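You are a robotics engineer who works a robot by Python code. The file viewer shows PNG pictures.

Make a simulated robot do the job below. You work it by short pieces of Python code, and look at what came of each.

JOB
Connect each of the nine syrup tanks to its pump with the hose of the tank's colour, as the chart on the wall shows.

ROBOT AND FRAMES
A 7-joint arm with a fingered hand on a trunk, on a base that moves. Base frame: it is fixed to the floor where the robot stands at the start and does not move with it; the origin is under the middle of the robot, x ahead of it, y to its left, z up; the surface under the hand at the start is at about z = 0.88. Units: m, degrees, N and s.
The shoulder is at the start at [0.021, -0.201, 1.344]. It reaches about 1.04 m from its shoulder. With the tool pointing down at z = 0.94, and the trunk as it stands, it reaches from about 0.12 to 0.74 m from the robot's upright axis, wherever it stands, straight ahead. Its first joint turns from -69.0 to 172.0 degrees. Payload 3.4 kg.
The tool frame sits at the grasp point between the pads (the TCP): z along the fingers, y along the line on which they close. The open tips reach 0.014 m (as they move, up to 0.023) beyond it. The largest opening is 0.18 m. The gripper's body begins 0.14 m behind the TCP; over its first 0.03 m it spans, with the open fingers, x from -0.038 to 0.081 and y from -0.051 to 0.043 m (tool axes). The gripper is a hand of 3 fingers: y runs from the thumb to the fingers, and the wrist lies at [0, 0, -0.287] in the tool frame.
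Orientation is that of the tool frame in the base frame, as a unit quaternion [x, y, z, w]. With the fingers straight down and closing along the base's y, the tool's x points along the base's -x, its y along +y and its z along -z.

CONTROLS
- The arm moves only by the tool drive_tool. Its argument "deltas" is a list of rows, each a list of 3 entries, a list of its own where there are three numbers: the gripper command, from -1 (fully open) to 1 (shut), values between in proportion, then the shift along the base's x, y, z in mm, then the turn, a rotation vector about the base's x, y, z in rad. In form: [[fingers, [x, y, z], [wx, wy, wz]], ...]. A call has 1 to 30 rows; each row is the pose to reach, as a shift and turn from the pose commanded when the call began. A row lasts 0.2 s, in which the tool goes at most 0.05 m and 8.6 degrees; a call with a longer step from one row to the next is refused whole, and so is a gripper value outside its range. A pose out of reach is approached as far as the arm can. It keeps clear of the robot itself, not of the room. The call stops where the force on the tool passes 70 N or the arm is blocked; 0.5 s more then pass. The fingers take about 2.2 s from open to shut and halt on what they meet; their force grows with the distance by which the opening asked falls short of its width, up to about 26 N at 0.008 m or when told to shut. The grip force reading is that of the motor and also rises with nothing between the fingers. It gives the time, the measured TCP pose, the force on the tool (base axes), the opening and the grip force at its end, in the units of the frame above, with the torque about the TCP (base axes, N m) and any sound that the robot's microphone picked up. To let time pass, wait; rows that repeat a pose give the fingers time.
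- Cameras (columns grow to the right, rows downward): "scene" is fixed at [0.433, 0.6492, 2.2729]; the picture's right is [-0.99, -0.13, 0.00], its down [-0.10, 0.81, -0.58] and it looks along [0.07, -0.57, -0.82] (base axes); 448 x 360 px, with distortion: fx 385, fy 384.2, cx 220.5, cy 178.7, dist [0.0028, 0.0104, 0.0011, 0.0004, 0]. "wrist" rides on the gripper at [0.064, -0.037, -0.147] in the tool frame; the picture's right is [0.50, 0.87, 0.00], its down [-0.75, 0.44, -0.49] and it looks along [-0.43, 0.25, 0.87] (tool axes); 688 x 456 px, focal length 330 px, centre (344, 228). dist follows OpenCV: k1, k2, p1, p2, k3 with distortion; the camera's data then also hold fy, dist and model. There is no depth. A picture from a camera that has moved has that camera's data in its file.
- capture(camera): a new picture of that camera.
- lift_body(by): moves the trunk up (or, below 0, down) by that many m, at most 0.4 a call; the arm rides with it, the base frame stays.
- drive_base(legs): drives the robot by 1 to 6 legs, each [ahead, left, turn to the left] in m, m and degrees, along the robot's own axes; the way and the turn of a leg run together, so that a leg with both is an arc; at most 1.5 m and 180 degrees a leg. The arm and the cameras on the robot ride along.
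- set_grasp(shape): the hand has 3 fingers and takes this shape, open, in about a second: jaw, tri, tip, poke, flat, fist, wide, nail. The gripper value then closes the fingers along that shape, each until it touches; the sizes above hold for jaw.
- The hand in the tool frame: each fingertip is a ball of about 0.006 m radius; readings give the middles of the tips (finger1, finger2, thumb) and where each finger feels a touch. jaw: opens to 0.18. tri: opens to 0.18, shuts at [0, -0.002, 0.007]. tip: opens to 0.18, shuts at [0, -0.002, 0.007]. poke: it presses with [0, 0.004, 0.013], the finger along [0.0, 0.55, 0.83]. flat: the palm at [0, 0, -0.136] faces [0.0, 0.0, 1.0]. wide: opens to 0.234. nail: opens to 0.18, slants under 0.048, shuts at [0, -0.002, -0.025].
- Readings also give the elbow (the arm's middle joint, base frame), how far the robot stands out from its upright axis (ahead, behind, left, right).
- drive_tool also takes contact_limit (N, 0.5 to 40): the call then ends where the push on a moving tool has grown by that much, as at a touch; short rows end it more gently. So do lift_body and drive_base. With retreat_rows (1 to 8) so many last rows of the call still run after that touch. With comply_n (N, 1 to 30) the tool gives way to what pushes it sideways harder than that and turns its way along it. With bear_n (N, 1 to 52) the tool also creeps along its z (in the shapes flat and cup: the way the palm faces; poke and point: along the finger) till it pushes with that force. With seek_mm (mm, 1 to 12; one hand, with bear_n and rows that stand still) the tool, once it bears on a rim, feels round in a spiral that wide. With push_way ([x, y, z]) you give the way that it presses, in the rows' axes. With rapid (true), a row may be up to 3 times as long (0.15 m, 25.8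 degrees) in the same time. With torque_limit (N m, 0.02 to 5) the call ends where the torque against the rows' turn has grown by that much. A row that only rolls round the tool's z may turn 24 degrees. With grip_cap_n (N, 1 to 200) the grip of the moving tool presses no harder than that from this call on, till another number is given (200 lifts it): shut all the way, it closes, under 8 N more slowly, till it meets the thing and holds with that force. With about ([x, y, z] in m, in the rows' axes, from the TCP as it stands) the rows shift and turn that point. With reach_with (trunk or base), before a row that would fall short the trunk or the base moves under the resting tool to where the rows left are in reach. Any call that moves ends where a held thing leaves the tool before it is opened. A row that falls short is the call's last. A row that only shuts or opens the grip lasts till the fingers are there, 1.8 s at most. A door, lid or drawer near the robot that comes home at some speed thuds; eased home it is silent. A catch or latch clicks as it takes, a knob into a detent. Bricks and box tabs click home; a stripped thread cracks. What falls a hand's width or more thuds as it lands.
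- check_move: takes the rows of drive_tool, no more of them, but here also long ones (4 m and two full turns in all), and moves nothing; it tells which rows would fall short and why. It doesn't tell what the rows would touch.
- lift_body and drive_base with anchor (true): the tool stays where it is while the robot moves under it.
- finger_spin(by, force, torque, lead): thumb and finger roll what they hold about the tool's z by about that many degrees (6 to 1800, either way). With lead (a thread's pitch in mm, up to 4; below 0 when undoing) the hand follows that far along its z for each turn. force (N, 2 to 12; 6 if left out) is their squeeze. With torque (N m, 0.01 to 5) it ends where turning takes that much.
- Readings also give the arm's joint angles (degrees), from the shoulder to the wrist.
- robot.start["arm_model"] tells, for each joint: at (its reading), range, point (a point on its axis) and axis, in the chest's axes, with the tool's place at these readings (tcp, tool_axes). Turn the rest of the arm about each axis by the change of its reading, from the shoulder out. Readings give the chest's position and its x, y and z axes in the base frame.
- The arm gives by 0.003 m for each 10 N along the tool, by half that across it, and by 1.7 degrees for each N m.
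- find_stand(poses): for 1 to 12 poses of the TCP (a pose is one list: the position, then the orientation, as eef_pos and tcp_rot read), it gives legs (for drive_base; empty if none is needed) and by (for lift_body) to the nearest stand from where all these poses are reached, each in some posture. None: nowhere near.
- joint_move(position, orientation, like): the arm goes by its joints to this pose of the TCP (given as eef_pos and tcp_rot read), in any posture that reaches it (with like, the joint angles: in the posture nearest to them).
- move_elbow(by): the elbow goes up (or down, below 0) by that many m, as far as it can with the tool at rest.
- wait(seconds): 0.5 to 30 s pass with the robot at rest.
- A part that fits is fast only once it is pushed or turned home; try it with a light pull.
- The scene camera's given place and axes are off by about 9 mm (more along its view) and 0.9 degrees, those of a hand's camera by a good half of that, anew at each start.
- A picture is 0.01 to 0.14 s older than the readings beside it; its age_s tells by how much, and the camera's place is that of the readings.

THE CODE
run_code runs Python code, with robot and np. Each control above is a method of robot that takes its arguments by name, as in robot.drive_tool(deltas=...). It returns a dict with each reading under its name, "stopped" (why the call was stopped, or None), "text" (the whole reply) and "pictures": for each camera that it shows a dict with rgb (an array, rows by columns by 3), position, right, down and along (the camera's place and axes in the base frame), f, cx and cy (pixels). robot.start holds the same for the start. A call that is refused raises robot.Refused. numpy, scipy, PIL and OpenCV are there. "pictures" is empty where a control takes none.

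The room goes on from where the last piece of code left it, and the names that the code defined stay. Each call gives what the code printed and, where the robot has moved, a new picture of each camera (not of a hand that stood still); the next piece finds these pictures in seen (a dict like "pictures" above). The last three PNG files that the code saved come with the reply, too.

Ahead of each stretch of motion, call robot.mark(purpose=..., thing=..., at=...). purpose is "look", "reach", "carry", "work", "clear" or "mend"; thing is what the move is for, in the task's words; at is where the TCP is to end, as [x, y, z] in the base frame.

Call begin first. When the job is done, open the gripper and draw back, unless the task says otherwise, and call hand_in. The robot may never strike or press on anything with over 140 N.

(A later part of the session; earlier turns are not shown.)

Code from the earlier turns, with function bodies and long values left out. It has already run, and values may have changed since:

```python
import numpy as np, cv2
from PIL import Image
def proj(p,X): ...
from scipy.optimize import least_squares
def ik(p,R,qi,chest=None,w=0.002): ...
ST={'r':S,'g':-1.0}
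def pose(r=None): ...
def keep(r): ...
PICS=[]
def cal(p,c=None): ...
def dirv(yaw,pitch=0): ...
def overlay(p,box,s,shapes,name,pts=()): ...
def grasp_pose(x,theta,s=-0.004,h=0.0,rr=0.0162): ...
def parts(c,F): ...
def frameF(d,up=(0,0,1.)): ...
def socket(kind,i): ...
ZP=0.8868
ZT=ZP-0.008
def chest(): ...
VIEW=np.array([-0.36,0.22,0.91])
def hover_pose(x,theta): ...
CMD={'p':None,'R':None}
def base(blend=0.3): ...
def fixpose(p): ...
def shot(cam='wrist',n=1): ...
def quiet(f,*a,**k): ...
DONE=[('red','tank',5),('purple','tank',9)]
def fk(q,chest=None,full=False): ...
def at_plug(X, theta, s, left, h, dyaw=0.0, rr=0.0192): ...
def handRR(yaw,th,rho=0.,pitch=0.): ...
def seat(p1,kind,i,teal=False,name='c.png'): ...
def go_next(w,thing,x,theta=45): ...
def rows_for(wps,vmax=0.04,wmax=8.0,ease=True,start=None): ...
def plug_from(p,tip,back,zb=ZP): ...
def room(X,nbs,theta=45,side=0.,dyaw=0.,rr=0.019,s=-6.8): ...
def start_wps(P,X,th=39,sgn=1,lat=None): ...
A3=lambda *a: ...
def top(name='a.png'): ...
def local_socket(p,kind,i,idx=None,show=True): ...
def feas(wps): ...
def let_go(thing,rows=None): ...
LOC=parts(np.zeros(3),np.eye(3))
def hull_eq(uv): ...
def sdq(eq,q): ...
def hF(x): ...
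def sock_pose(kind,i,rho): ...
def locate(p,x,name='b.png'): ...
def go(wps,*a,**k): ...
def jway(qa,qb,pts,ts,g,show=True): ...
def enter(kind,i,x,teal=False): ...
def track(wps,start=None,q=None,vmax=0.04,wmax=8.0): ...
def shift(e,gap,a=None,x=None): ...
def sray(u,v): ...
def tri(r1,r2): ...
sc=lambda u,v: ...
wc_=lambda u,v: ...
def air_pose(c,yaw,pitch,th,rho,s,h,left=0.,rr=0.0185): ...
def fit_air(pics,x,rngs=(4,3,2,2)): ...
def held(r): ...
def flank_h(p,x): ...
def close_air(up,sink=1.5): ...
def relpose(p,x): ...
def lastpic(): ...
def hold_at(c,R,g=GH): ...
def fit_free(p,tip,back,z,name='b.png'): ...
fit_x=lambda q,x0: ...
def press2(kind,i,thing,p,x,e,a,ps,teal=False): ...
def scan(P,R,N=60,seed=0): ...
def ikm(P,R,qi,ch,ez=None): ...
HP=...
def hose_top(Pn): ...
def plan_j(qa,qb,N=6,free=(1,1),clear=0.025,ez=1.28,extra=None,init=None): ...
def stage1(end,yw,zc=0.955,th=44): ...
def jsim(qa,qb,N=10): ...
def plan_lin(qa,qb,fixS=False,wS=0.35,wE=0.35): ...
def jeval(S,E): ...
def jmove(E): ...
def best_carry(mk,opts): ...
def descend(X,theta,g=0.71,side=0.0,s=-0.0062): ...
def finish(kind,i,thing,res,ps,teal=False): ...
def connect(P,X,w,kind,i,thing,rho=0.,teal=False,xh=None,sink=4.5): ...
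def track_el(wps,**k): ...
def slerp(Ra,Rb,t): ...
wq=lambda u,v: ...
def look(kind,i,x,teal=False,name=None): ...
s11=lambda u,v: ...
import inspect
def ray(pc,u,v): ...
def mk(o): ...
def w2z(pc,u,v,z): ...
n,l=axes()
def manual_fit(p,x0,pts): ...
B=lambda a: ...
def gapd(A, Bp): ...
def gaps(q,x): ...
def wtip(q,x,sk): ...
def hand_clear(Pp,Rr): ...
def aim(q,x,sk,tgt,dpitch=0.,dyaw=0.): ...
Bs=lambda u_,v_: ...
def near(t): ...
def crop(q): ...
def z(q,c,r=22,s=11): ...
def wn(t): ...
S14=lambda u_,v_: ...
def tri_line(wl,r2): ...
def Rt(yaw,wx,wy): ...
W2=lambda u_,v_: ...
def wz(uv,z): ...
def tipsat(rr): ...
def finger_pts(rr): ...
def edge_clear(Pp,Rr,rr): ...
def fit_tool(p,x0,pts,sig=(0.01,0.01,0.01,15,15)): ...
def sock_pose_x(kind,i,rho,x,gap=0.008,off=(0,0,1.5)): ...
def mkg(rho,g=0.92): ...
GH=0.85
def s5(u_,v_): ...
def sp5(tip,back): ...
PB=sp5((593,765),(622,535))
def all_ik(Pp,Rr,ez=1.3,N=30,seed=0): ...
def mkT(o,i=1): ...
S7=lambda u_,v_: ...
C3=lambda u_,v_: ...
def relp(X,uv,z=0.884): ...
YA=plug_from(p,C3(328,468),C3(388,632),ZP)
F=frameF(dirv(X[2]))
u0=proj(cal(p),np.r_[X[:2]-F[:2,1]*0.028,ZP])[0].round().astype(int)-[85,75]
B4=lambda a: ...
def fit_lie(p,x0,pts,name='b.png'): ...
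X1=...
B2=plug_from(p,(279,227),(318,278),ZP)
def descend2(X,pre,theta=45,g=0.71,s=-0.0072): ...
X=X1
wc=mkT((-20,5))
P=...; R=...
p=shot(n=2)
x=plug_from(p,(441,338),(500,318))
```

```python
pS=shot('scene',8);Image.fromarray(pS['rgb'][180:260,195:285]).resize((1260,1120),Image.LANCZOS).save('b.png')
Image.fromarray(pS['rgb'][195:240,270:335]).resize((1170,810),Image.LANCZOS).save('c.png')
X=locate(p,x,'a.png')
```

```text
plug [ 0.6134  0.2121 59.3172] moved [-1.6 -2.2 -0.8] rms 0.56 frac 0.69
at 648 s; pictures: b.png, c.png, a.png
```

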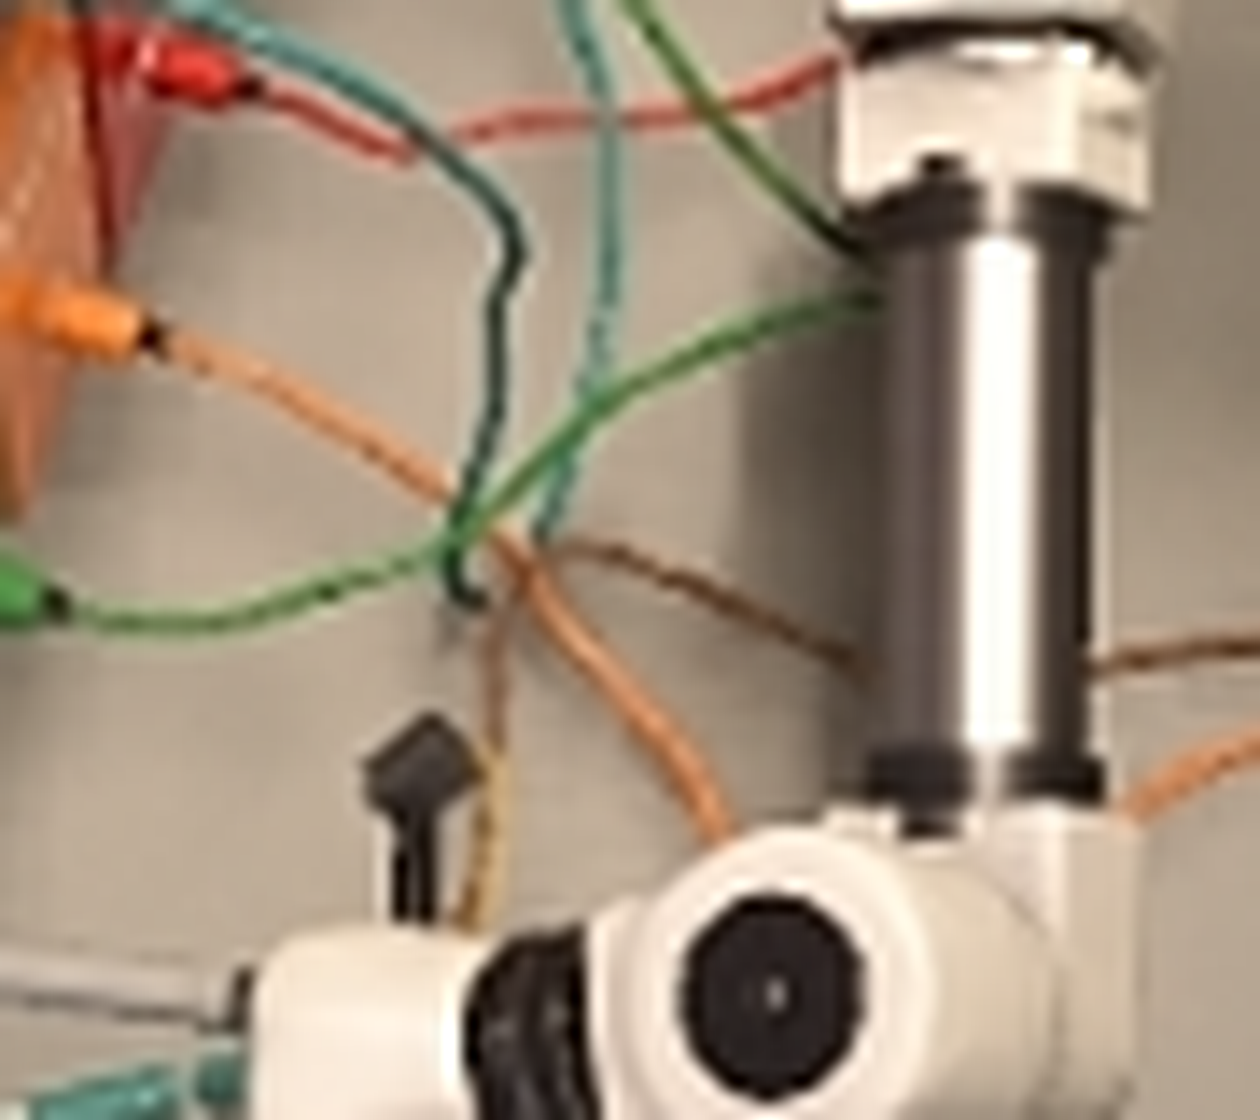

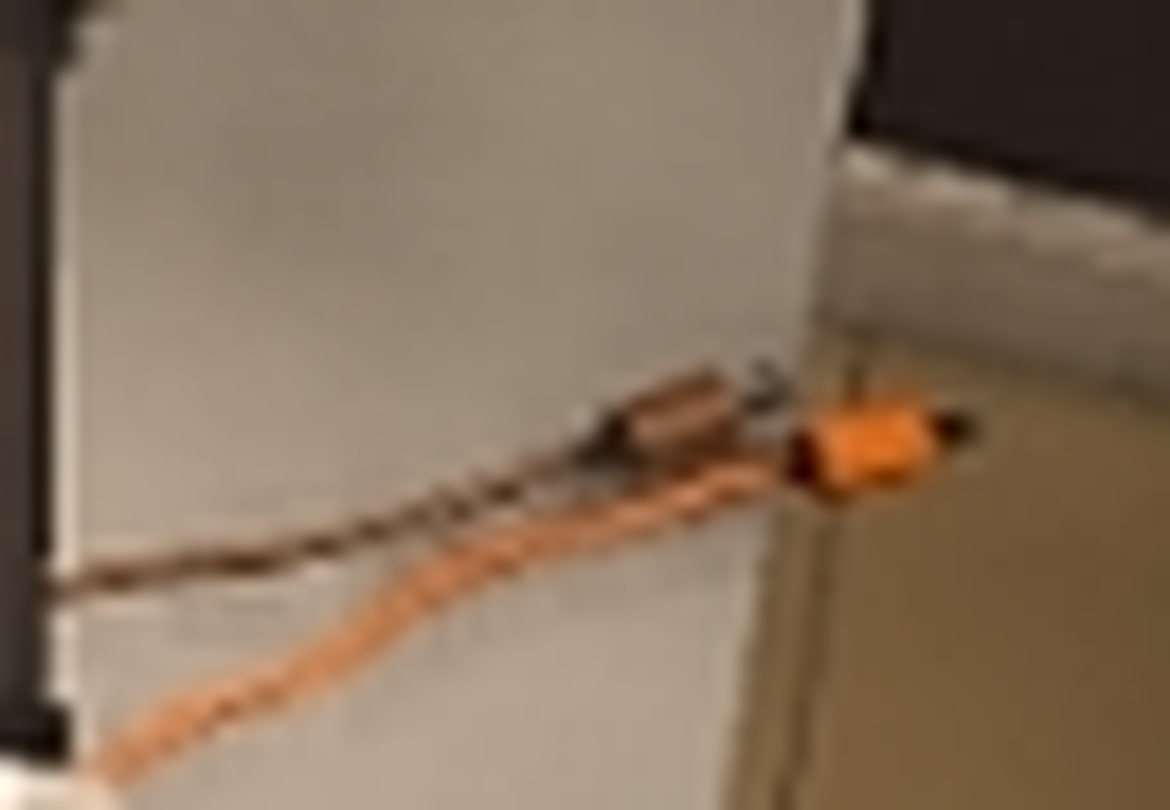

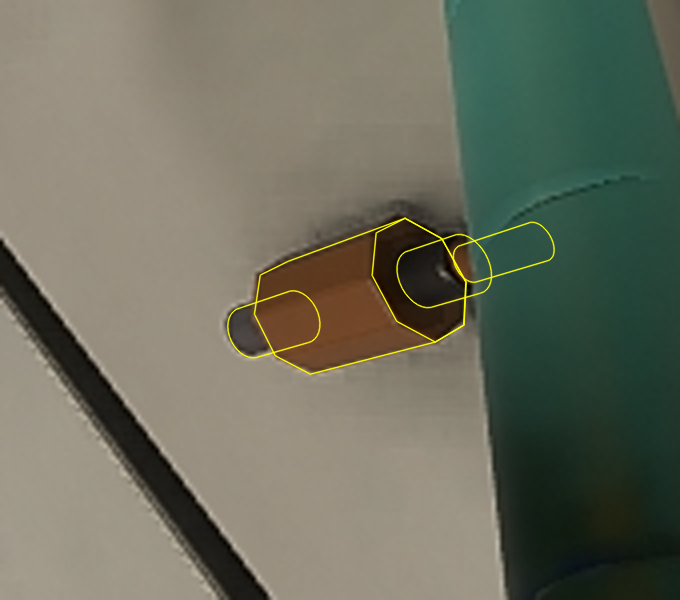

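```python
p0,Rc=pose();H,RH=hover_pose(X,45)
w=[(p0-n*0.025+[0,0.004,0.003],Rc,0.7),(A3(0.615,0.175,0.95),handRR(30,42,-8),0.7),(H,RH,0.7)];Q=track_el(w)
robot.mark(purpose='mend',thing='cola hose, first plug',at=grasp_pose(X,45)[0].tolist())
r=go(w);p=shot(n=2);X=locate(p,X);print(r['joint angles'])
P,R=grasp_pose(X,45,s=-0.0072);P1,R1=sock_pose('tank',1,-15);P1=P1+n*0.0015-l*0.0045+[0,0,0.0022]
wc=start_wps(P,X,sgn=-1,th=40)+[(A3(0.622,0.178,0.945),handRR(24,36,-10,3),GH),(P1-n*0.014+[0,0,0.0005],R1,GH),(P1,R1,GH)]
Q=track_el([(P,R,0.7)]+wc);print(len(rows_for(wc,0.055,11.,start=(P,R))))
```

```text
err 0.000 dq [3. 2. 4. 4. 3. 8. 6.] margin 14 q2 7..19 elbow z min 1.18 end [ 0.4  -0.29  1.33] wrist-rack 0.178 [  99.   17. -133.  100.   23.  -15.  -98.] every row is in reach
go t 651.0 pos [0.614, 0.1809, 0.9377] F [0.0, -0.4, 0.5] w 0.0256 grip 0.1 [] 
plug [ 0.6146  0.2179 64.0175] moved [1.2 5.8 4.7] rms 1.18 frac 0.71
[97.8, 17.0, -131.2, 100.8, 25.3, -17.1, -100.6]
err 0.000 dq [4. 4. 7. 5. 6. 9. 5.] margin 16 q2 8..20 elbow z min 1.14 end [ 0.38 -0.22  1.14] wrist-rack 0.170 [  68.    8. -102.   96.    8.  -84.  -62.] every row is in reach
9
at 651 s; pictures: scene, wrist, b.png
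```

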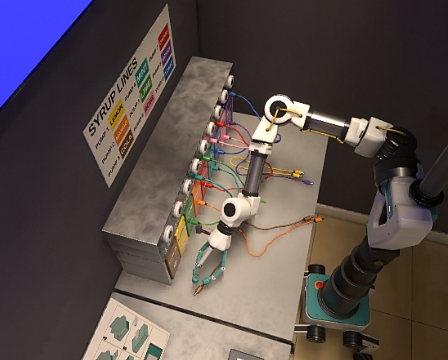

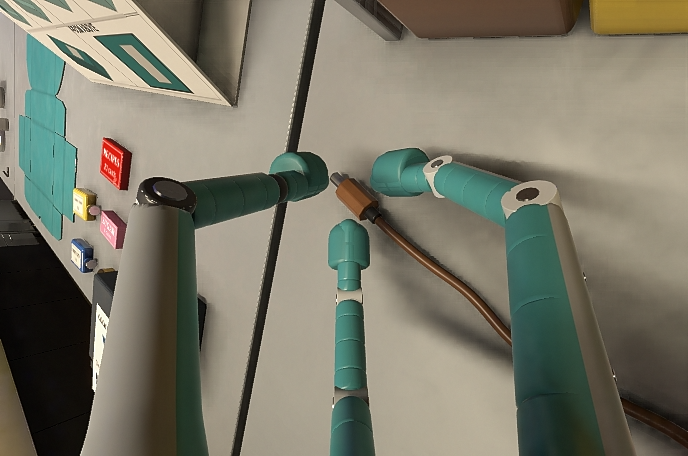

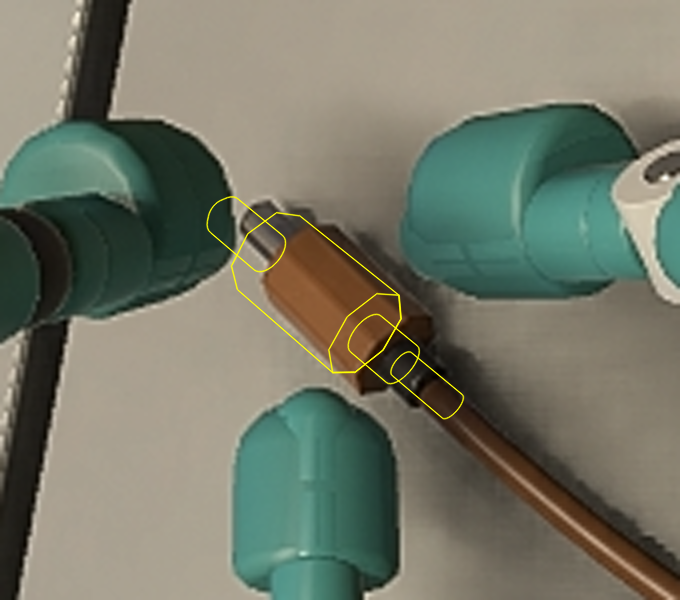

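```python
u0=proj(cal(p),np.r_[0.6134,0.2121,ZP])[0].round().astype(int)-[85,75]
X=fit_lie(p,np.r_[0.6134,0.2121,59.3],{'body':B4([(335,228),(380,268),(430,318),(266,298),(310,345),(360,392),(312,223),(264,268),(433,338)]),'col':B4([(412,405),(388,385),(447,372),(430,352)]),'pin':B4([(250,206),(275,203),(244,232)])})
```

```text
[ 0.6128  0.2108 59.1137] [-0.4  0.1 -0.2  0.4  0.6  0.1  0.   0.5  0.4 -0.3  0.5  0.1  0.7 -0.
  0.2 -0.7]
at 651 s; pictures: b.png
```

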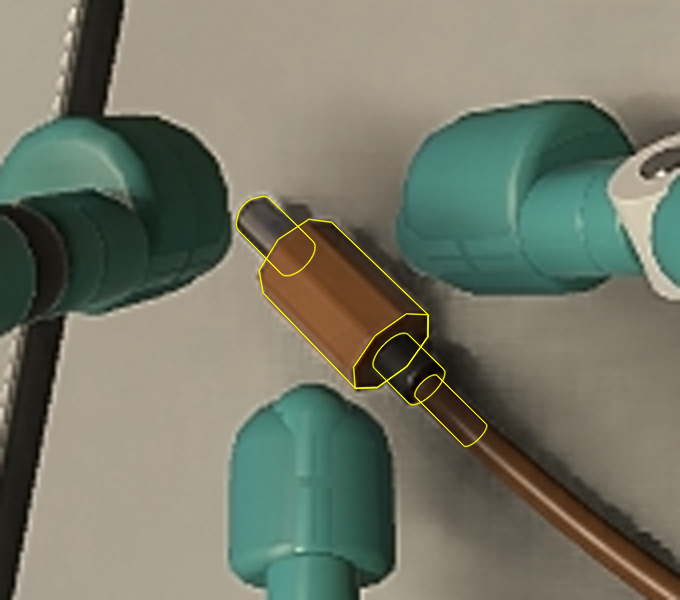

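```python
P,R=grasp_pose(X,45,s=-0.0072);P1,R1=sock_pose('tank',1,-15);P1=P1+n*0.0015-l*0.004+[0,0,0.002]
wc=start_wps(P,X,sgn=-1,th=39)+[(A3(0.622,0.178,0.945),handRR(24,35,-10,2),GH),(P1-n*0.014+[0,0,0.0005],R1,GH),(P1,R1,GH)]
robot.mark(purpose='reach',thing='cola hose, first plug',at=P.tolist())
P,R,okd=descend(X,45,s=-0.0072)
if okd: ok,x,ps=connect(P,X,wc,'tank',1,'cola hose plug into the cola tank',rho=-15,sink=5.5)
```

```text
over t 652.4 pos [0.6091, 0.2061, 0.9031] F [0.0, 0.9, -0.3] w 0.0251 grip 0.1 [] 
touch t 653.9 pos [0.6094, 0.2051, 0.8988] F [0.0, 0.2, 1.9] w 0.0251 grip 0.1 ['touch: [[0.0146, 0.0116, 0.0145], [-0.0151, 0.0124, 0.0146], -]'] STOP: stopped in row 5: the force on the tool changed by as much as was asked; the commanded pose now lies on the ro
   off (mm, along/side/up) [-0.2  0.   1.3] tip heights [0.0081, 0.0083, 0.0268]
close t 655.0 pos [0.611, 0.2052, 0.8952] F [0.1, -0.1, 6.5] w 0.0205 grip 10.6 ['mean force: [0.78, 0.09, 5.42]', 'touch: [[0.008, 0.0054, 0.0062], [-0.0084, 0.0043, 0.0055], [-0.0002, -0.0121, 0.0104]]'] 
   tips [[11.7, 5.1, 5.5], [-11.9, 3.3, 6.6], [0.0, -12.9, 6.1]] D 17.1
go t 657.2 pos [0.6655, 0.1502, 0.9517] F [-0.3, 0.0, -0.4] w 0.0177 grip 10.9 ['touch: [[0.0094, 0.0059, 0.006], [-0.0084, 0.0056, 0.006], [0.0005, -0.0048, 0.0068]]'] 
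   tips [[12.8, 5.7, 6.2], [-10.6, 5.9, 5.9], [-0.3, -8.9, 5.1]] D 14.7
   cmd-meas [-0.1 -3.8  1. ] [67.9, 7.5, -101.5, 95.7, 8.9, -84.4, -62.4]
look t 657.2 x [ 1.   2.9 12.4] [34.   2.5 -1.2] err [-6.5  0.1  2.7] [ 2.3 -1.3] sock [-0.8 -2.6  0.6] (27, 20) (157, 0.37) touch [[-7.4, -8.1, 1.1], [-6.4, 9.7, 1.4], [-0.3, 0.5, 9.6]]
slide t 659.9 pos [0.6786, 0.147, 0.951] F [1.2, 0.0, -2.0] w 0.0188 grip 11.0 ['touch: [[0.0089, 0.0049, 0.0061], [-0.0085, 0.005, 0.006], [0.0004, -0.0043, 0.0058]]'] STOP: stopped in row 5: the force on the tool changed by as much as was asked; the commanded pose now lies on the ro
   tips [[13.1, 4.5, 6.4], [-11.9, 5.2, 5.7], [0.1, -7.6, 4.0]] D 12.4
   travel depth 6.9
look t 659.9 x [ 1.   2.9 12.9] [31.8  1.3 -1.6] err [ 8.2  0.6 -1.5] [ 1.1 -3.4] sock [-0.8 -2.9  1.6] (15, 14) (152, 0.4) touch [[-7.0, -7.7, 1.9], [-6.7, 9.7, 1.8], [-2.2, 0.7, 9.8]]
   flank height 1.6310146991265262 along -6.851698495840556
press t 662.1 pos [0.688, 0.148, 0.9519] F [-12.1, 0.2, -1.0] w 0.018 grip 25.9 ['touch: [[0.0101, 0.0067, 0.0057], [-0.0073, 0.0066, 0.0056], [0.0018, -0.0007, 0.0061]]', 'heard: snap'] 
   tips [[12.1, 7.3, 5.4], [-9.4, 7.0, 5.2], [-0.4, -3.8, 1.9]] D 10.9
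pull t 663.1 pos [0.6847, 0.1455, 0.9476] F [8.8, -0.2, 5.1] w 0.018 grip 26.3 ['touch: [[0.0088, 0.0037, 0.0058], [-0.0069, 0.0036, 0.0048], [0.001, -0.0047, 0.0069]]'] 
look t 663.1 x [ 1.1  2.5 14.4] [38.7  1.1 -4.7] err [14.7 -0.2  0.3] [0.8 4.1] sock [-0.7 -1.3  0.7] (10, 22) (126, 0.48) touch [[-7.6, -7.5, 4.4], [-8.0, 8.2, 5.1], [-1.4, 0.2, 10.3]]
   pull 8.7 N, depth 14.7
OK
at 663 s; pictures: scene, wrist, a.png
```

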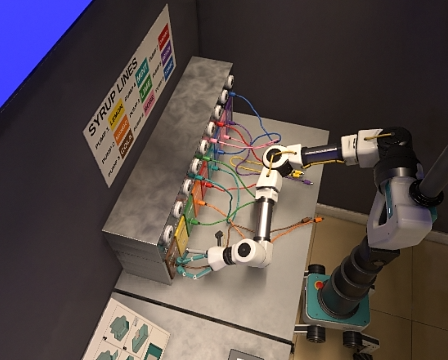

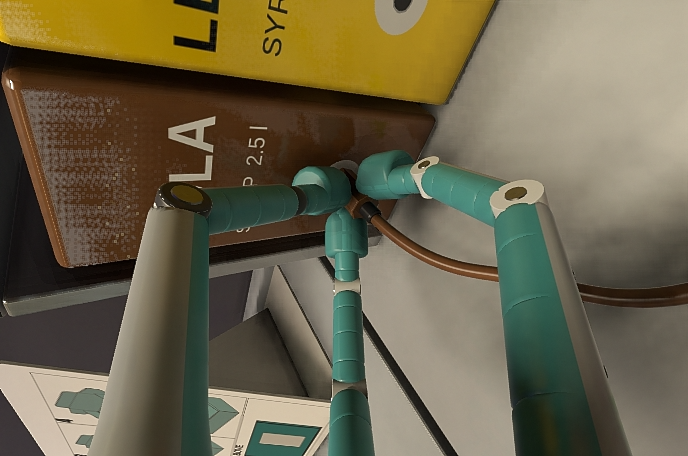

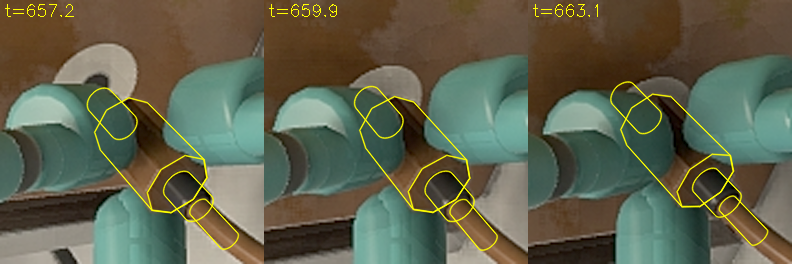

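```python
DONE.append(('brown','tank',1))
p1=let_go('cola hose plug in the cola tank');seat(p1,'tank',1)
pS=top('a.png');print(ST['r']['joint angles'],quiet(local_socket,p1,'tank',2)-socket('tank',2))
```

```text
let go t 665.4 pos [0.6491, 0.1437, 0.9725] F [0.7, -0.2, -0.7] w 0.0284 grip 0.0 [] 
[68.1, 8.3, -100.2, 100.4, 8.8, -88.6, -63.0] [-0.0003 -0.0006  0.0004]
at 665 s; pictures: scene, wrist, c.png, a.png
```

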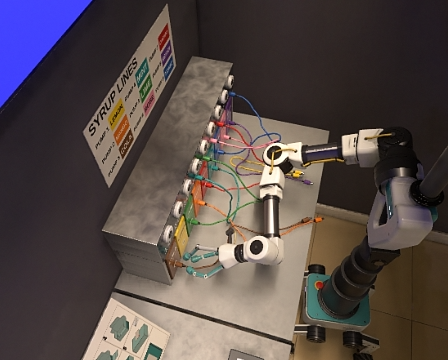

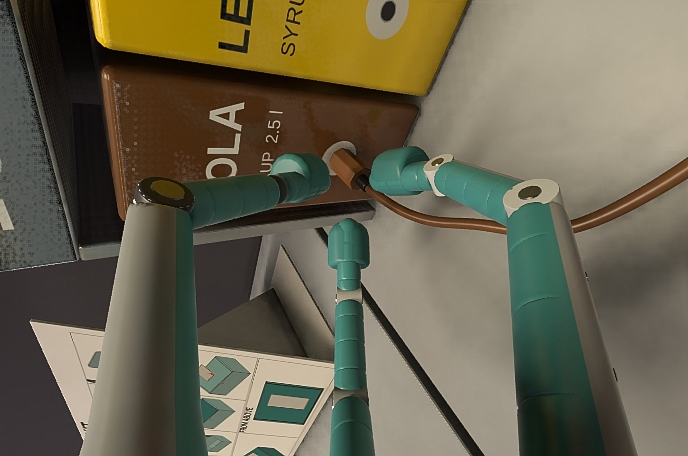

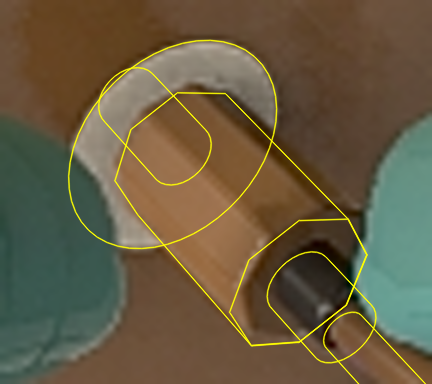

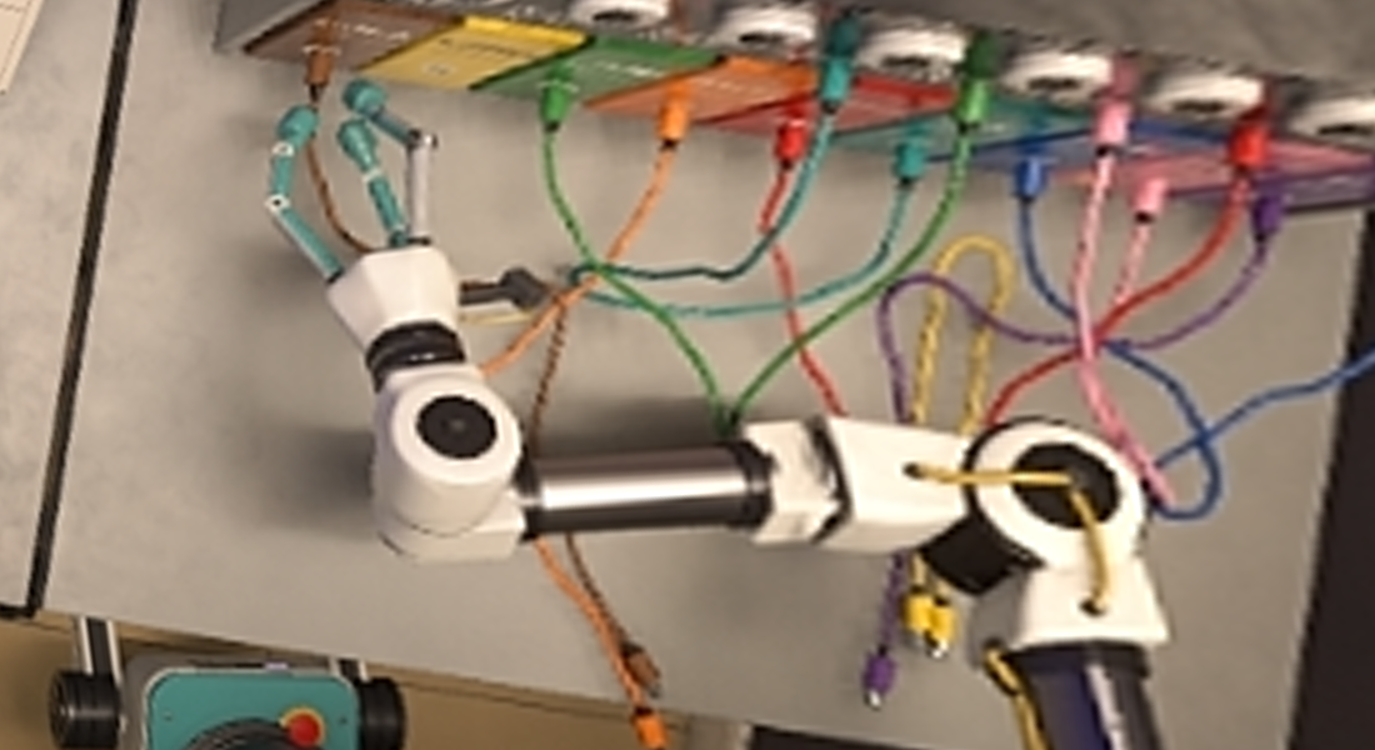

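```python
qW=[q for q in PICS if q.get('cam')=='wrist' and abs(q['r']['time']-568.5)<0.2][-1];qS=[q for q in PICS if q.get('cam')=='scene' and abs(q['r']['time']-568.5)<0.2][-1]
pS_=pS;pS=qS;pw=cal(qW);W2=lambda u_,v_:ray(pw,u_/2-.25,v_/2-.25)
LO={}
for nm,wpts,spts in (('pinkP',((955,288),(1010,338),(1060,380),(1120,440),(1200,520),(1300,590),(1376,640)),((360,160),(430,180),(500,196),(570,205),(640,192),(700,172))),
  ('redP',((1150,200),(1200,235),(1250,310),(1262,380),(1250,470),(1272,550),(1275,620),(1268,730),(1320,800),(1365,900)),((400,38),(460,70),(510,130),(560,185),(600,255),(660,298),(710,340))),
  ('blueT',((1140,555),(1250,550),(1376,535)),((490,228),(540,190),(590,140),(650,108),(720,98)))):
    wl=[W2(*a) for a in wpts];LO[nm]=[]
    for uv in spts:
        a_,er=tri_line(wl,S7(*uv));print(nm,uv,a_.round(3),round(er,4))
        if er<0.004: LO[nm].append(a_)
for nm,uv in (('pinktip',(750,152)),('bluetip',(772,130))):
    o,d=S7(*uv);print(nm,[(o+d*(z_-o[2])/d[2]).round(3).tolist() for z_ in (0.95,1.0,1.03,1.06)])
pS=pS_
for th in (45,52):
    Pp,Rr=at_plug(YA,th,-10,0,10);print((Pp+HP[:,:3]@Rr.T).round(3))
```

```text
pinkP (360, 160) [ 0.609 -0.299  1.115] 0.0002
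pinkP (430, 180) [ 0.568 -0.292  1.111] 0.0003
pinkP (500, 196) [ 0.53  -0.305  1.086] 0.0
pinkP (570, 205) [ 0.49  -0.313  1.075] 0.0002
pinkP (640, 192) [ 0.454 -0.392  0.999] 0.0025
pinkP (700, 172) [ 0.42  -0.521  0.876] 0.0083
redP (400, 38) [ 0.6   -0.392  1.114] 0.0
redP (460, 70) [ 0.562 -0.377  1.109] 0.0002
redP (510, 130) [ 0.53  -0.356  1.085] 0.0004
redP (560, 185) [ 0.499 -0.352  1.044] 0.0004
redP (600, 255) [ 0.471 -0.326  1.016] 0.0007
redP (660, 298) [ 0.433 -0.315  0.994] 0.0003
redP (710, 340) [ 0.398 -0.339  0.94 ] 0.0097
blueT (490, 228) [ 0.525 -0.263  1.104] 0.0071
blueT (540, 190) [ 0.519 -0.46   0.905] 0.0
blueT (590, 140) [ 0.499 -0.656  0.728] 0.0003
blueT (650, 108) [ 0.461 -0.515  0.941] 0.0097
blueT (720, 98) [ 0.442 -0.637  0.844] 0.042
pinktip [[0.386, -0.471, 0.95], [0.388, -0.429, 1.0], [0.389, -0.403, 1.03], [0.39, -0.378, 1.06]]
bluetip [[0.373, -0.491, 0.95], [0.376, -0.448, 1.0], [0.377, -0.422, 1.03], [0.378, -0.396, 1.06]]
[[ 0.291 -0.345  0.896]
 [ 0.363 -0.293  0.92 ]
 [ 0.358 -0.403  0.92 ]
 [ 0.294 -0.345  0.987]
 [ 0.409 -0.351  1.014]
 [ 0.376 -0.285  1.031]
 [ 0.465 -0.353  1.07 ]
 [ 0.498 -0.355  1.103]]
[[ 0.29  -0.345  0.895]
 [ 0.359 -0.293  0.928]
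 [ 0.354 -0.403  0.928]
 [ 0.282 -0.345  0.986]
 [ 0.392 -0.35   1.026]
 [ 0.358 -0.284  1.039]
 [ 0.442 -0.352  1.089]
 [ 0.471 -0.353  1.126]]
at 665 s; pictures: none, as the robot has not moved
```

```python
ch=chest();q0=np.array(ST['r']['joint angles'])
Pa,Ra=at_plug(PB,58,0,0,8.5,0,0.0162);print('pinch');s1=all_ik(Pa,Ra,N=14)
for yy in (-0.30,-0.34,-0.38):
    cE=A3((0.1726+0.1323*yy)/0.9912,yy,0.8645);Pe,Re=air_pose(cE,176,-26,36,0,-5.5,-7.5,rr=0.0152);print('deep',cE.round(3),np.linalg.norm(Pe+Re@[0,0,-0.287]-[0.021,-0.201,1.344]).round(3));s2=all_ik(Pe,Re,N=10)
XD=np.r_[0.002,0.001,0.009,15,0,0]
for rho in (0,20,40):
    P1,R1=sock_pose_x('pump',8,rho,XD);print('P8',rho,P1.round(3));s3=all_ik(P1,R1,N=14)
```

```text
pinch
[ 100.   73. -130.  111.  -77.   84. -140.] margin 17 [ 0.16 -0.56  1.3 ]
[  99.   75. -123.  133.  103.  -85.   60.] margin 11 [ 0.15 -0.56  1.3 ]
deep [ 0.134 -0.3    0.864] 0.352
[ 105.   81. -142.  128.  -90.   77. -133.] margin 5 [ 0.11 -0.58  1.29]
[ -67.  101.   28.  128.  -89.   74. -133.] margin -1 [ 0.12 -0.57  1.31]
deep [ 0.129 -0.34   0.864] 0.363
[ -32.   94.   -5.  126.  -91.   79. -141.] margin 18 [ 0.06 -0.58  1.3 ]
deep [ 0.123 -0.38   0.864] 0.378
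[  56.   95.  -91.  123.  -92.   82. -149.] margin 21 [ 0.02 -0.58  1.3 ]
P8 0 [ 0.582 -0.47   1.123]
[  74.   99. -103.  124.  -26.  -36.  -67.] margin 20 [-0.   -0.58  1.3 ]
[  88.   99.  -94.  127. -166.   36.   79.] margin -2 [-0.01 -0.58  1.3 ]
P8 20 [ 0.582 -0.469  1.122]
[ 64.  96. -95. 127. -24. -46. -87.] margin 17 [ 0.02 -0.58  1.3 ]
P8 40 [ 0.582 -0.468  1.121]
[  30.   93.  -64.  127.  -26.  -56. -104.] margin 17 [ 0.04 -0.58  1.3 ]
at 665 s; pictures: none, as the robot has not moved
```

```python
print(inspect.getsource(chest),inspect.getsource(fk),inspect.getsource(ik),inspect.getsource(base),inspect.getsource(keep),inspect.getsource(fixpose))
ch0=chest();print(ch0)
```

```text
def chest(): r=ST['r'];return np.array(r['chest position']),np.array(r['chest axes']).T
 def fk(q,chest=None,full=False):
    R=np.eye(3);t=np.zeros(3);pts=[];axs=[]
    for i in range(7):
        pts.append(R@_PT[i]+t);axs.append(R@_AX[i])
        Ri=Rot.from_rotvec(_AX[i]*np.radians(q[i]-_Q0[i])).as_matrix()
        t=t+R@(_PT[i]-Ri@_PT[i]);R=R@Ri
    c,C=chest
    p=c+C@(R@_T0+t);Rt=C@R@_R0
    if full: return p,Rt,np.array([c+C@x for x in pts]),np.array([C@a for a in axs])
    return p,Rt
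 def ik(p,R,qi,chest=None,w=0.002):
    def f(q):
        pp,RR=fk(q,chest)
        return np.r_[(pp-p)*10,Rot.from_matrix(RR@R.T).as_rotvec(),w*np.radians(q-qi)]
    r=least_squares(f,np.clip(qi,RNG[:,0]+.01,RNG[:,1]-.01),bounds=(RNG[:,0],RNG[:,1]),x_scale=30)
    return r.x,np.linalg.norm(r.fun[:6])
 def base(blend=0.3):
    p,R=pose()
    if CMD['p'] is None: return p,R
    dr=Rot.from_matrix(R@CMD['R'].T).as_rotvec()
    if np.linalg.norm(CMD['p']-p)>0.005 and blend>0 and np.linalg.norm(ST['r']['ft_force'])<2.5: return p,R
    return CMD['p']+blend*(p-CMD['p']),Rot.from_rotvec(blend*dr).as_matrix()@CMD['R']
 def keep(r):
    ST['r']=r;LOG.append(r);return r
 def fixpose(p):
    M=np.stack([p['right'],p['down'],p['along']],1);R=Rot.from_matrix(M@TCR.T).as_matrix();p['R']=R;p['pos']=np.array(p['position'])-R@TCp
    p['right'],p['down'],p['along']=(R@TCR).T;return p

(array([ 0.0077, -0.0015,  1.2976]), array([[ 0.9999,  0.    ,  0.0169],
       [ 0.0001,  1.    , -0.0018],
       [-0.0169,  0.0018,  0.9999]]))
at 665 s; pictures: none, as the robot has not moved
```

```python
def edge_c(yy): return A3((0.1726+0.1323*yy)/0.9912,yy,0.8645)
def dpose(yy,hd): return air_pose(edge_c(yy),hd,-26,36,0,-5.5,-7.5,rr=0.0152)
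QN=np.array([90,50,-115,110,110,-85,60.]);QF=np.array([90,50,-120,105,-70,85,-140.]);QS=np.array([80,40,-110,110,10,-70,-70.])
tests=[('purple pinch N',at_plug(PB,58,0,0,8.5,0,0.0162),QN),('purple deep N',dpose(-0.31,176),QN),('P8 r0',sock_pose_x('pump',8,0,XD),QS),('P8 r20',sock_pose_x('pump',8,20,XD),QS),
 ('YA pinch F',at_plug(YA,62,-3,0,8.5,10,0.0162),QF),('YA pinch N',at_plug(YA,62,-3,0,8.5,10,0.0162),QN),('deep y0.05 F',dpose(0.05,170),QF),('deep y0.05 N',dpose(0.05,170),QN),('deep y0.18 F',dpose(0.18,165),QF),('deep -0.12 F',dpose(-0.12,190),QF),('deep -0.12 N',dpose(-0.12,190),QN),
 ('T2',sock_pose_x('tank',2,0,np.r_[XD[:3],22,0,0]),QS),('P1',sock_pose_x('pump',1,0,XD),QS),('P2',sock_pose_x('pump',2,0,XD),QS),('P3',sock_pose_x('pump',3,0,XD),QS)]
for off in ((0,0,0.02),(-0.12,0,0.02),(-0.12,-0.06,0.02),(-0.12,0,0.10)):
    c_=(ch0[0]+off,ch0[1]);print(off)
    for nm,(Pp,Rr),qi in tests:
        q,m,el=ikm(Pp,Rr,qi,c_,ez=1.3+off[2]-0.02);print('   %-14s'%nm,q.round(0),'m %.0f'%m,'e %.3f'%np.linalg.norm(fk(q,c_)[0]-Pp),el.round(2))
```

```text
(0, 0, 0.02)
   purple pinch N [  88.   75. -115.  131.  100.  -85.   60.] m 13 e 0.000 [ 0.15 -0.56  1.3 ]
   purple deep N  [  95.   85. -135.  147.   81.  -79.   65.] m -3 e 0.000 [ 0.08 -0.58  1.3 ]
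   P8 r0          [  93.   98. -123.  123.  -28.  -36.  -67.] m 21 e 0.000 [-0.   -0.58  1.3 ]
   P8 r20         [  93.   95. -125.  125.  -26.  -46.  -88.] m 19 e 0.000 [ 0.02 -0.58  1.3 ]
   YA pinch F     [  89.   70. -116.  105.  -85.   88. -154.] m 18 e 0.000 [ 0.18 -0.55  1.3 ]
   YA pinch N     [  88.   72. -113.  127.   95.  -89.   47.] m 17 e 0.000 [ 0.17 -0.55  1.3 ]
   deep y0.05 F   [  91.   15. -127.  112.  -71.   50.  -90.] m 20 e 0.000 [ 0.4  -0.27  1.3 ]
   deep y0.05 N   [  91.   18. -122.  133.   94.  -52.  116.] m 11 e 0.000 [ 0.4  -0.29  1.3 ]
   deep y0.18 F   [  91.   -2. -126.   96.  -59.   48.  -88.] m 21 e 0.000 [ 0.41 -0.16  1.3 ]
   deep -0.12 F   [  91.   35. -131.  123.  -83.   63. -111.] m 16 e 0.000 [ 0.35 -0.4   1.3 ]
   deep -0.12 N   [  91.   38. -129.  145.   87.  -65.   91.] m -1 e 0.000 [ 0.34 -0.42  1.3 ]
   T2             [  92.   -2. -142.  101.   21.  -88.  -34.] m 5 e 0.000 [ 0.41 -0.17  1.3 ]
   P1             [  90.   -2. -116.   99.   17. -100.  -59.] m 15 e 0.000 [ 0.41 -0.16  1.3 ]
   P2             [  90.   11. -118.  113.   11. -102.  -59.] m 13 e 0.000 [ 0.41 -0.25  1.3 ]
   P3             [  90.   25. -120.  123.    4. -101.  -60.] m 14 e 0.000 [ 0.38 -0.33  1.3 ]
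(-0.12, 0, 0.02)
   purple pinch N [  89.   61. -111.  110.  108.  -88.   52.] m 27 e 0.000 [ 0.12 -0.52  1.3 ]
   purple deep N  [  90.   72. -120.  130.   95.  -80.   59.] m 14 e 0.000 [ 0.05 -0.55  1.3 ]
   P8 r0          [  87.   81. -114.  106.  -21.  -34.  -65.] m 33 e 0.000 [-0.01 -0.57  1.3 ]
   P8 r20         [  88.   79. -116.  108.  -18.  -44.  -86.] m 31 e 0.000 [ 0.01 -0.57  1.3 ]
   YA pinch F     [  90.   56. -116.   82.  -78.   90. -163.] m 9 e 0.000 [ 0.14 -0.5   1.3 ]
   YA pinch N     [  89.   58. -110.  105.  101.  -91.   38.] m 24 e 0.000 [ 0.13 -0.51  1.3 ]
   deep y0.05 F   [  91.   17. -125.   94.  -60.   60. -109.] m 22 e 0.000 [ 0.28 -0.28  1.3 ]
   deep y0.05 N   [  90.   19. -116.  115.  108.  -61.   95.] m 29 e 0.000 [ 0.28 -0.29  1.3 ]
   deep y0.18 F   [  91.   -1. -127.   79.  -48.   57. -107.] m 20 e 0.000 [ 0.29 -0.16  1.3 ]
   deep -0.12 F   [  91.   35. -125.  105.  -74.   72. -129.] m 22 e 0.000 [ 0.23 -0.4   1.3 ]
   deep -0.12 N   [  90.   38. -119.  127.  100.  -73.   73.] m 17 e 0.000 [ 0.23 -0.41  1.3 ]
   T2             [  92.   -5. -146.   80.   24.  -69.  -39.] m 1 e 0.000 [ 0.29 -0.15  1.3 ]
   P1             [  90.   -4. -118.   77.   18.  -81.  -64.] m 19 e 0.000 [ 0.29 -0.14  1.3 ]
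   P2             [  90.   10. -117.   92.   12.  -84.  -64.] m 30 e 0.000 [ 0.29 -0.24  1.3 ]
   P3             [  90.   23. -117.  103.    6.  -83.  -65.] m 30 e 0.000 [ 0.27 -0.32  1.3 ]
(-0.12, -0.06, 0.02)
   purple pinch N [  89.   56. -111.  113.  109.  -85.   59.] m 30 e 0.000 [ 0.15 -0.56  1.3 ]
   purple deep N  [  90.   64. -121.  132.   95.  -76.   68.] m 12 e 0.000 [ 0.1  -0.59  1.3 ]
   P8 r0          [  89.   77. -116.  112.  -17.  -44.  -68.] m 31 e 0.000 [ 0.02 -0.63  1.3 ]
   P8 r20         [  89.   74. -118.  113.  -15.  -53.  -87.] m 29 e 0.000 [ 0.04 -0.62  1.3 ]
   YA pinch F     [  90.   50. -117.   85.  -76.   88. -156.] m 16 e 0.000 [ 0.17 -0.54  1.3 ]
   YA pinch N     [  89.   52. -110.  107.  103.  -89.   45.] m 26 e 0.000 [ 0.16 -0.54  1.3 ]
   deep y0.05 F   [  91.    8. -125.   88.  -56.   59. -108.] m 22 e 0.000 [ 0.29 -0.28  1.3 ]
   deep y0.05 N   [  90.   10. -115.  109.  111.  -60.   97.] m 32 e 0.000 [ 0.29 -0.3   1.3 ]
   deep y0.18 F   [  91.  -10. -130.   70.  -40.   58. -109.] m 13 e 0.000 [ 0.28 -0.16  1.3 ]
   deep -0.12 F   [  91.   26. -125.  102.  -71.   69. -124.] m 22 e 0.000 [ 0.26 -0.4   1.3 ]
   deep -0.12 N   [  90.   29. -118.  124.  103.  -71.   78.] m 20 e 0.000 [ 0.26 -0.42  1.3 ]
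   T2             [  91.  -14. -149.   72.   33.  -66.  -38.] m -2 e 0.000 [ 0.27 -0.15  1.29]
   P1             [  91.  -14. -121.   66.   24.  -79.  -64.] m 9 e 0.000 [ 0.27 -0.14  1.3 ]
   P2             [  90.    1. -117.   84.   16.  -84.  -64.] m 24 e 0.000 [ 0.29 -0.24  1.3 ]
   P3             [  90.   14. -116.   98.   10.  -85.  -64.] m 30 e 0.000 [ 0.28 -0.33  1.3 ]
(-0.12, 0, 0.1)
   purple pinch N [  91.   53. -127.  103.  109.  -73.   47.] m 20 e 0.000 [ 0.16 -0.49  1.38]
   purple deep N  [  92.   62. -137.  122.   92.  -64.   58.] m 10 e 0.000 [ 0.11 -0.53  1.38]
   P8 r0          [  92.   75. -130.   98.  -37.  -37.  -43.] m 17 e 0.000 [ 0.03 -0.56  1.38]
   P8 r20         [  92.   72. -132.  100.  -31.  -46.  -67.] m 15 e 0.000 [ 0.04 -0.56  1.38]
   YA pinch F     [  91.   47. -135.   76.  -68.   75. -168.] m 4 e 0.000 [ 0.18 -0.47  1.38]
   YA pinch N     [  91.   50. -126.   98.  103.  -76.   34.] m 21 e 0.000 [ 0.17 -0.48  1.38]
   deep y0.05 F   [  92.    7. -143.   88.  -46.   46. -122.] m 4 e 0.000 [ 0.29 -0.23  1.38]
   deep y0.05 N   [  91.    9. -130.  107.  113.  -47.   88.] m 17 e 0.000 [ 0.29 -0.24  1.38]
   deep y0.18 F   [  92.  -11. -147.   75.  -25.   45. -124.] m 0 e 0.000 [ 0.28 -0.11  1.38]
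   deep -0.12 F   [  92.   25. -141.   98.  -67.   56. -135.] m 6 e 0.000 [ 0.26 -0.34  1.38]
   deep -0.12 N   [  91.   28. -134.  119.   99.  -58.   70.] m 13 e 0.000 [ 0.26 -0.36  1.38]
   T2             [  89.  -20. -170.   70.   34.  -58.  -20.] m -23 e 0.000 [ 0.26 -0.06  1.35]
   P1             [  92.  -11. -135.   73.   25.  -76.  -50.] m 12 e 0.000 [ 0.28 -0.1   1.38]
   P2             [  91.    4. -131.   87.   14.  -80.  -50.] m 16 e 0.000 [ 0.29 -0.2   1.38]
   P3             [  91.   17. -131.   97.    6.  -80.  -51.] m 16 e 0.000 [ 0.28 -0.29  1.38]
at 665 s; pictures: none, as the robot has not moved
```

```python
robot.mark(purpose='reach',thing='berry hose, free plug (step back for room at the counter edge)',at=(pose()[0]+[-0.11,0,0]).tolist())
r=keep(robot.drive_base(legs=[[-0.11,0,0]]));CMD['p']=None;print(r['text'])
p=shot(n=2)
for i in (1,2,3):
    try: print(i,((quiet(local_socket,p,'tank',i)-socket('tank',i))*1000).round(1))
    except Exception as e: print(i,e)
pS=top('a.png')
```

```text
time: 666.9
eef_pos: [0.539, 0.1455, 0.9725]
tcp_rot: [-0.532, 0.703, -0.271, 0.387]
ft_force: [0.9, -0.2, -1.2]
moment: [0.04, -0.03, 0.01]
gripper_width: 0.0277
grip_force: 0.0
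shape: jaw
fingertips: [[0.0181, 0.0099, 0.0067], [-0.0179, 0.0095, 0.0062], [0.0001, -0.0194, 0.0073]]
joint angles: [68.1, 8.2, -100.1, 100.3, 8.9, -88.6, -63.0]
elbow: [0.2651, -0.2264, 1.142]
trunk travel left (down, up): [-0.404, 0.139]
robot x, y, heading: [-0.1076, -0.0032, 0.3]
stands out: [0.674, 0.275, 0.238, 0.287]
chest position: [-0.1022, -0.0026, 1.2973]
chest axes: [[0.9999, -0.0001, -0.0163], [0.0001, 1.0, 0.0017], [0.0163, -0.0017, 0.9999]]
1 [-0.1 -1.7  0.5]
2 [ 0.1 -1.5  0.3]
3 [-0.  -1.6  0.4]
at 667 s; pictures: scene, wrist, a.png
```

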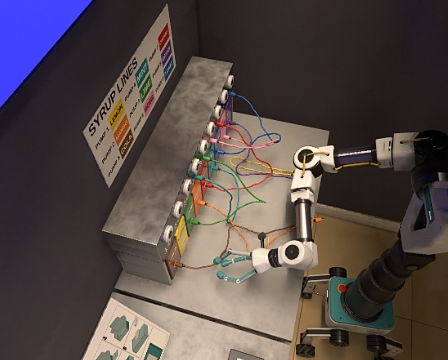

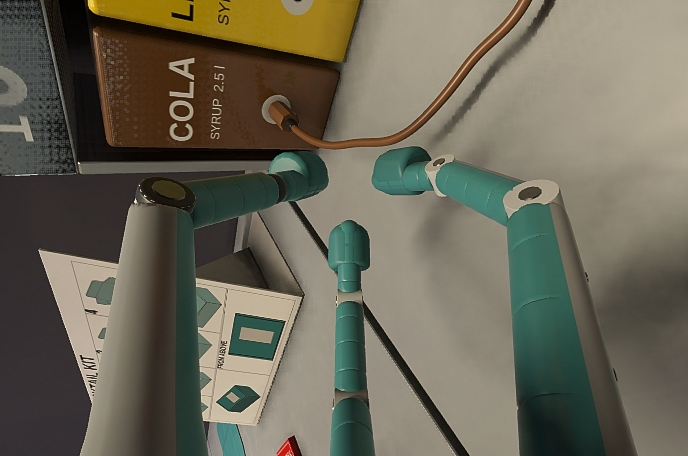

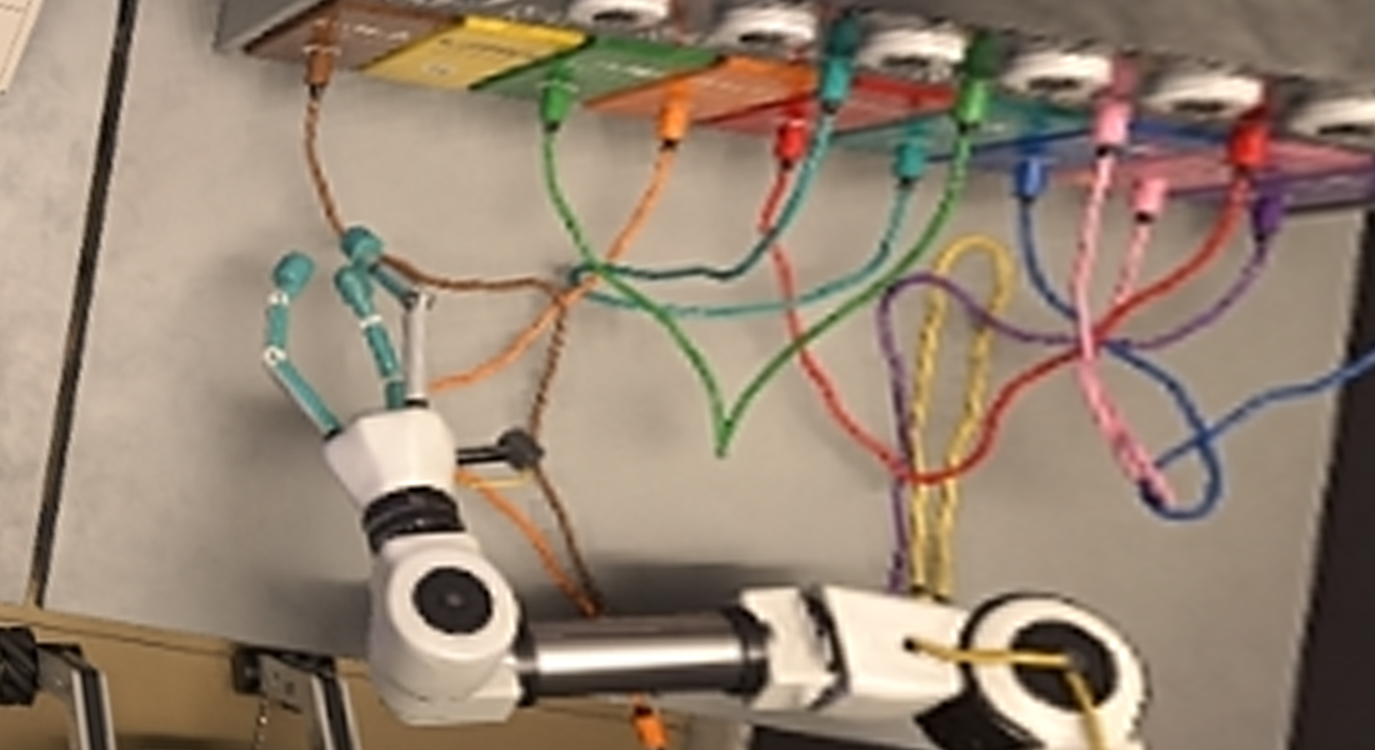

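```python
ch=chest();q0=np.array(ST['r']['joint angles']);Pa,Ra=at_plug(PB,57,0,0,8.5,0,0.0162);H=Pa-Ra@VIEW*0.045+[0,0,0.004]
qh,m,el=ikm(H,Ra,QN,ch,ez=1.31);print(qh.round(0),m)
wj=plan_j(q0,qh,free=(1,0.5),ez=1.28,N=7,clear=0.035);w=wj+[(H,Ra,0.7)];Q=track_el(w)
```

```text
[  97.   61. -111.  112.  115.  -93.   55.] 22.258201957071677
[0.487 0.1   0.983] ypr [-16. -20. -14.] [  79.   15. -102.  114.   30.  -91.  -47.] clear 0.079 el [ 0.28 -0.27  1.21]
[0.434 0.049 0.988] ypr [-28. -22. -27.] [  85.   21. -102.  124.   48.  -93.  -31.] clear 0.083 el [ 0.28 -0.3   1.26]
[ 0.381 -0.004  0.99 ] ypr [-46. -20. -38.] [ 89.  27. -99. 130.  63. -94. -15.] clear 0.039 el [ 0.27 -0.34  1.28]
[ 0.333 -0.059  0.988] ypr [-71. -12. -44.] [ 90.  33. -97. 134.  76. -96.   1.] clear 0.035 el [ 0.25 -0.38  1.29]
[ 0.296 -0.116  0.982] ypr [-100.   -2.  -44.] [ 91.  40. -96. 134.  88. -96.  16.] clear 0.055 el [ 0.23 -0.42  1.3 ]
[ 0.268 -0.175  0.974] ypr [-130.    5.  -38.] [ 93.  47. -98. 131.  98. -96.  30.] clear 0.040 el [ 0.2  -0.46  1.3 ]
[ 0.252 -0.235  0.962] ypr [-159.    5.  -30.] [  95.   55. -104.  124.  107.  -95.   44.] clear 0.028 el [ 0.16 -0.49  1.31]
err 0.000 dq [ 3.  3.  5.  6.  9.  5. 11.] margin 0 q2 8..62 elbow z min 1.11 end [ 0.1  -0.52  1.21] wrist-rack 0.236 [  62.   62.  -68.  113.  105. -110.   61.] every row is in reach
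at 667 s; pictures: scene, wrist
```

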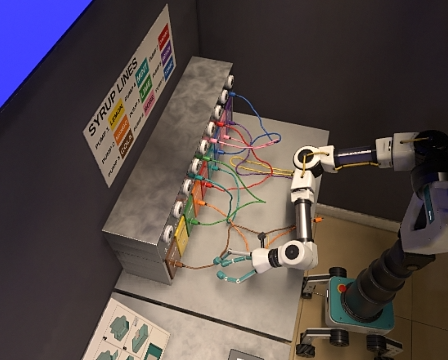

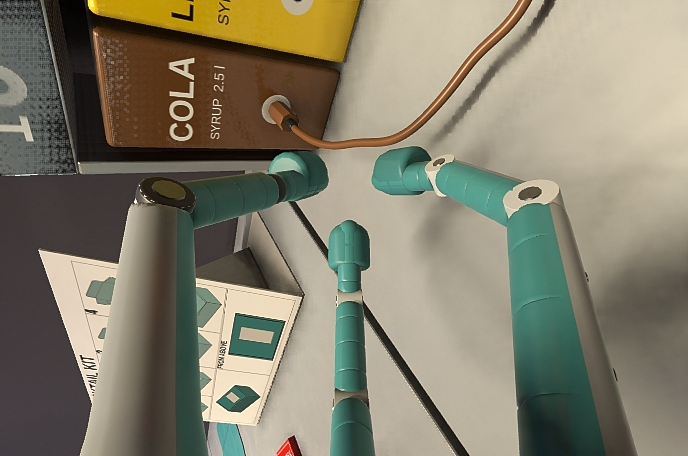

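```python
p,X=go_next([None]+w,'berry hose, free plug',PB)
Image.fromarray(cv2.resize(p['rgb'][60:456,180:688],None,fx=2.5,fy=2.5,interpolation=cv2.INTER_CUBIC)).save('a.png')
```

```text
go t 672.4 pos [0.2513, -0.2975, 0.9407] F [0.2, 0.2, 0.2] w 0.027 grip 0.0 [] 
[82.1, 62.6, -92.7, 113.5, 110.3, -99.7, 59.3] [0.1137, -0.5279, 1.2688]
plug [  0.2355  -0.3167 167.2384] moved [-4.4 -4.2 -5.8] rms 1.01 frac 0.91
at 672 s; pictures: scene, wrist, b.png, a.png
```

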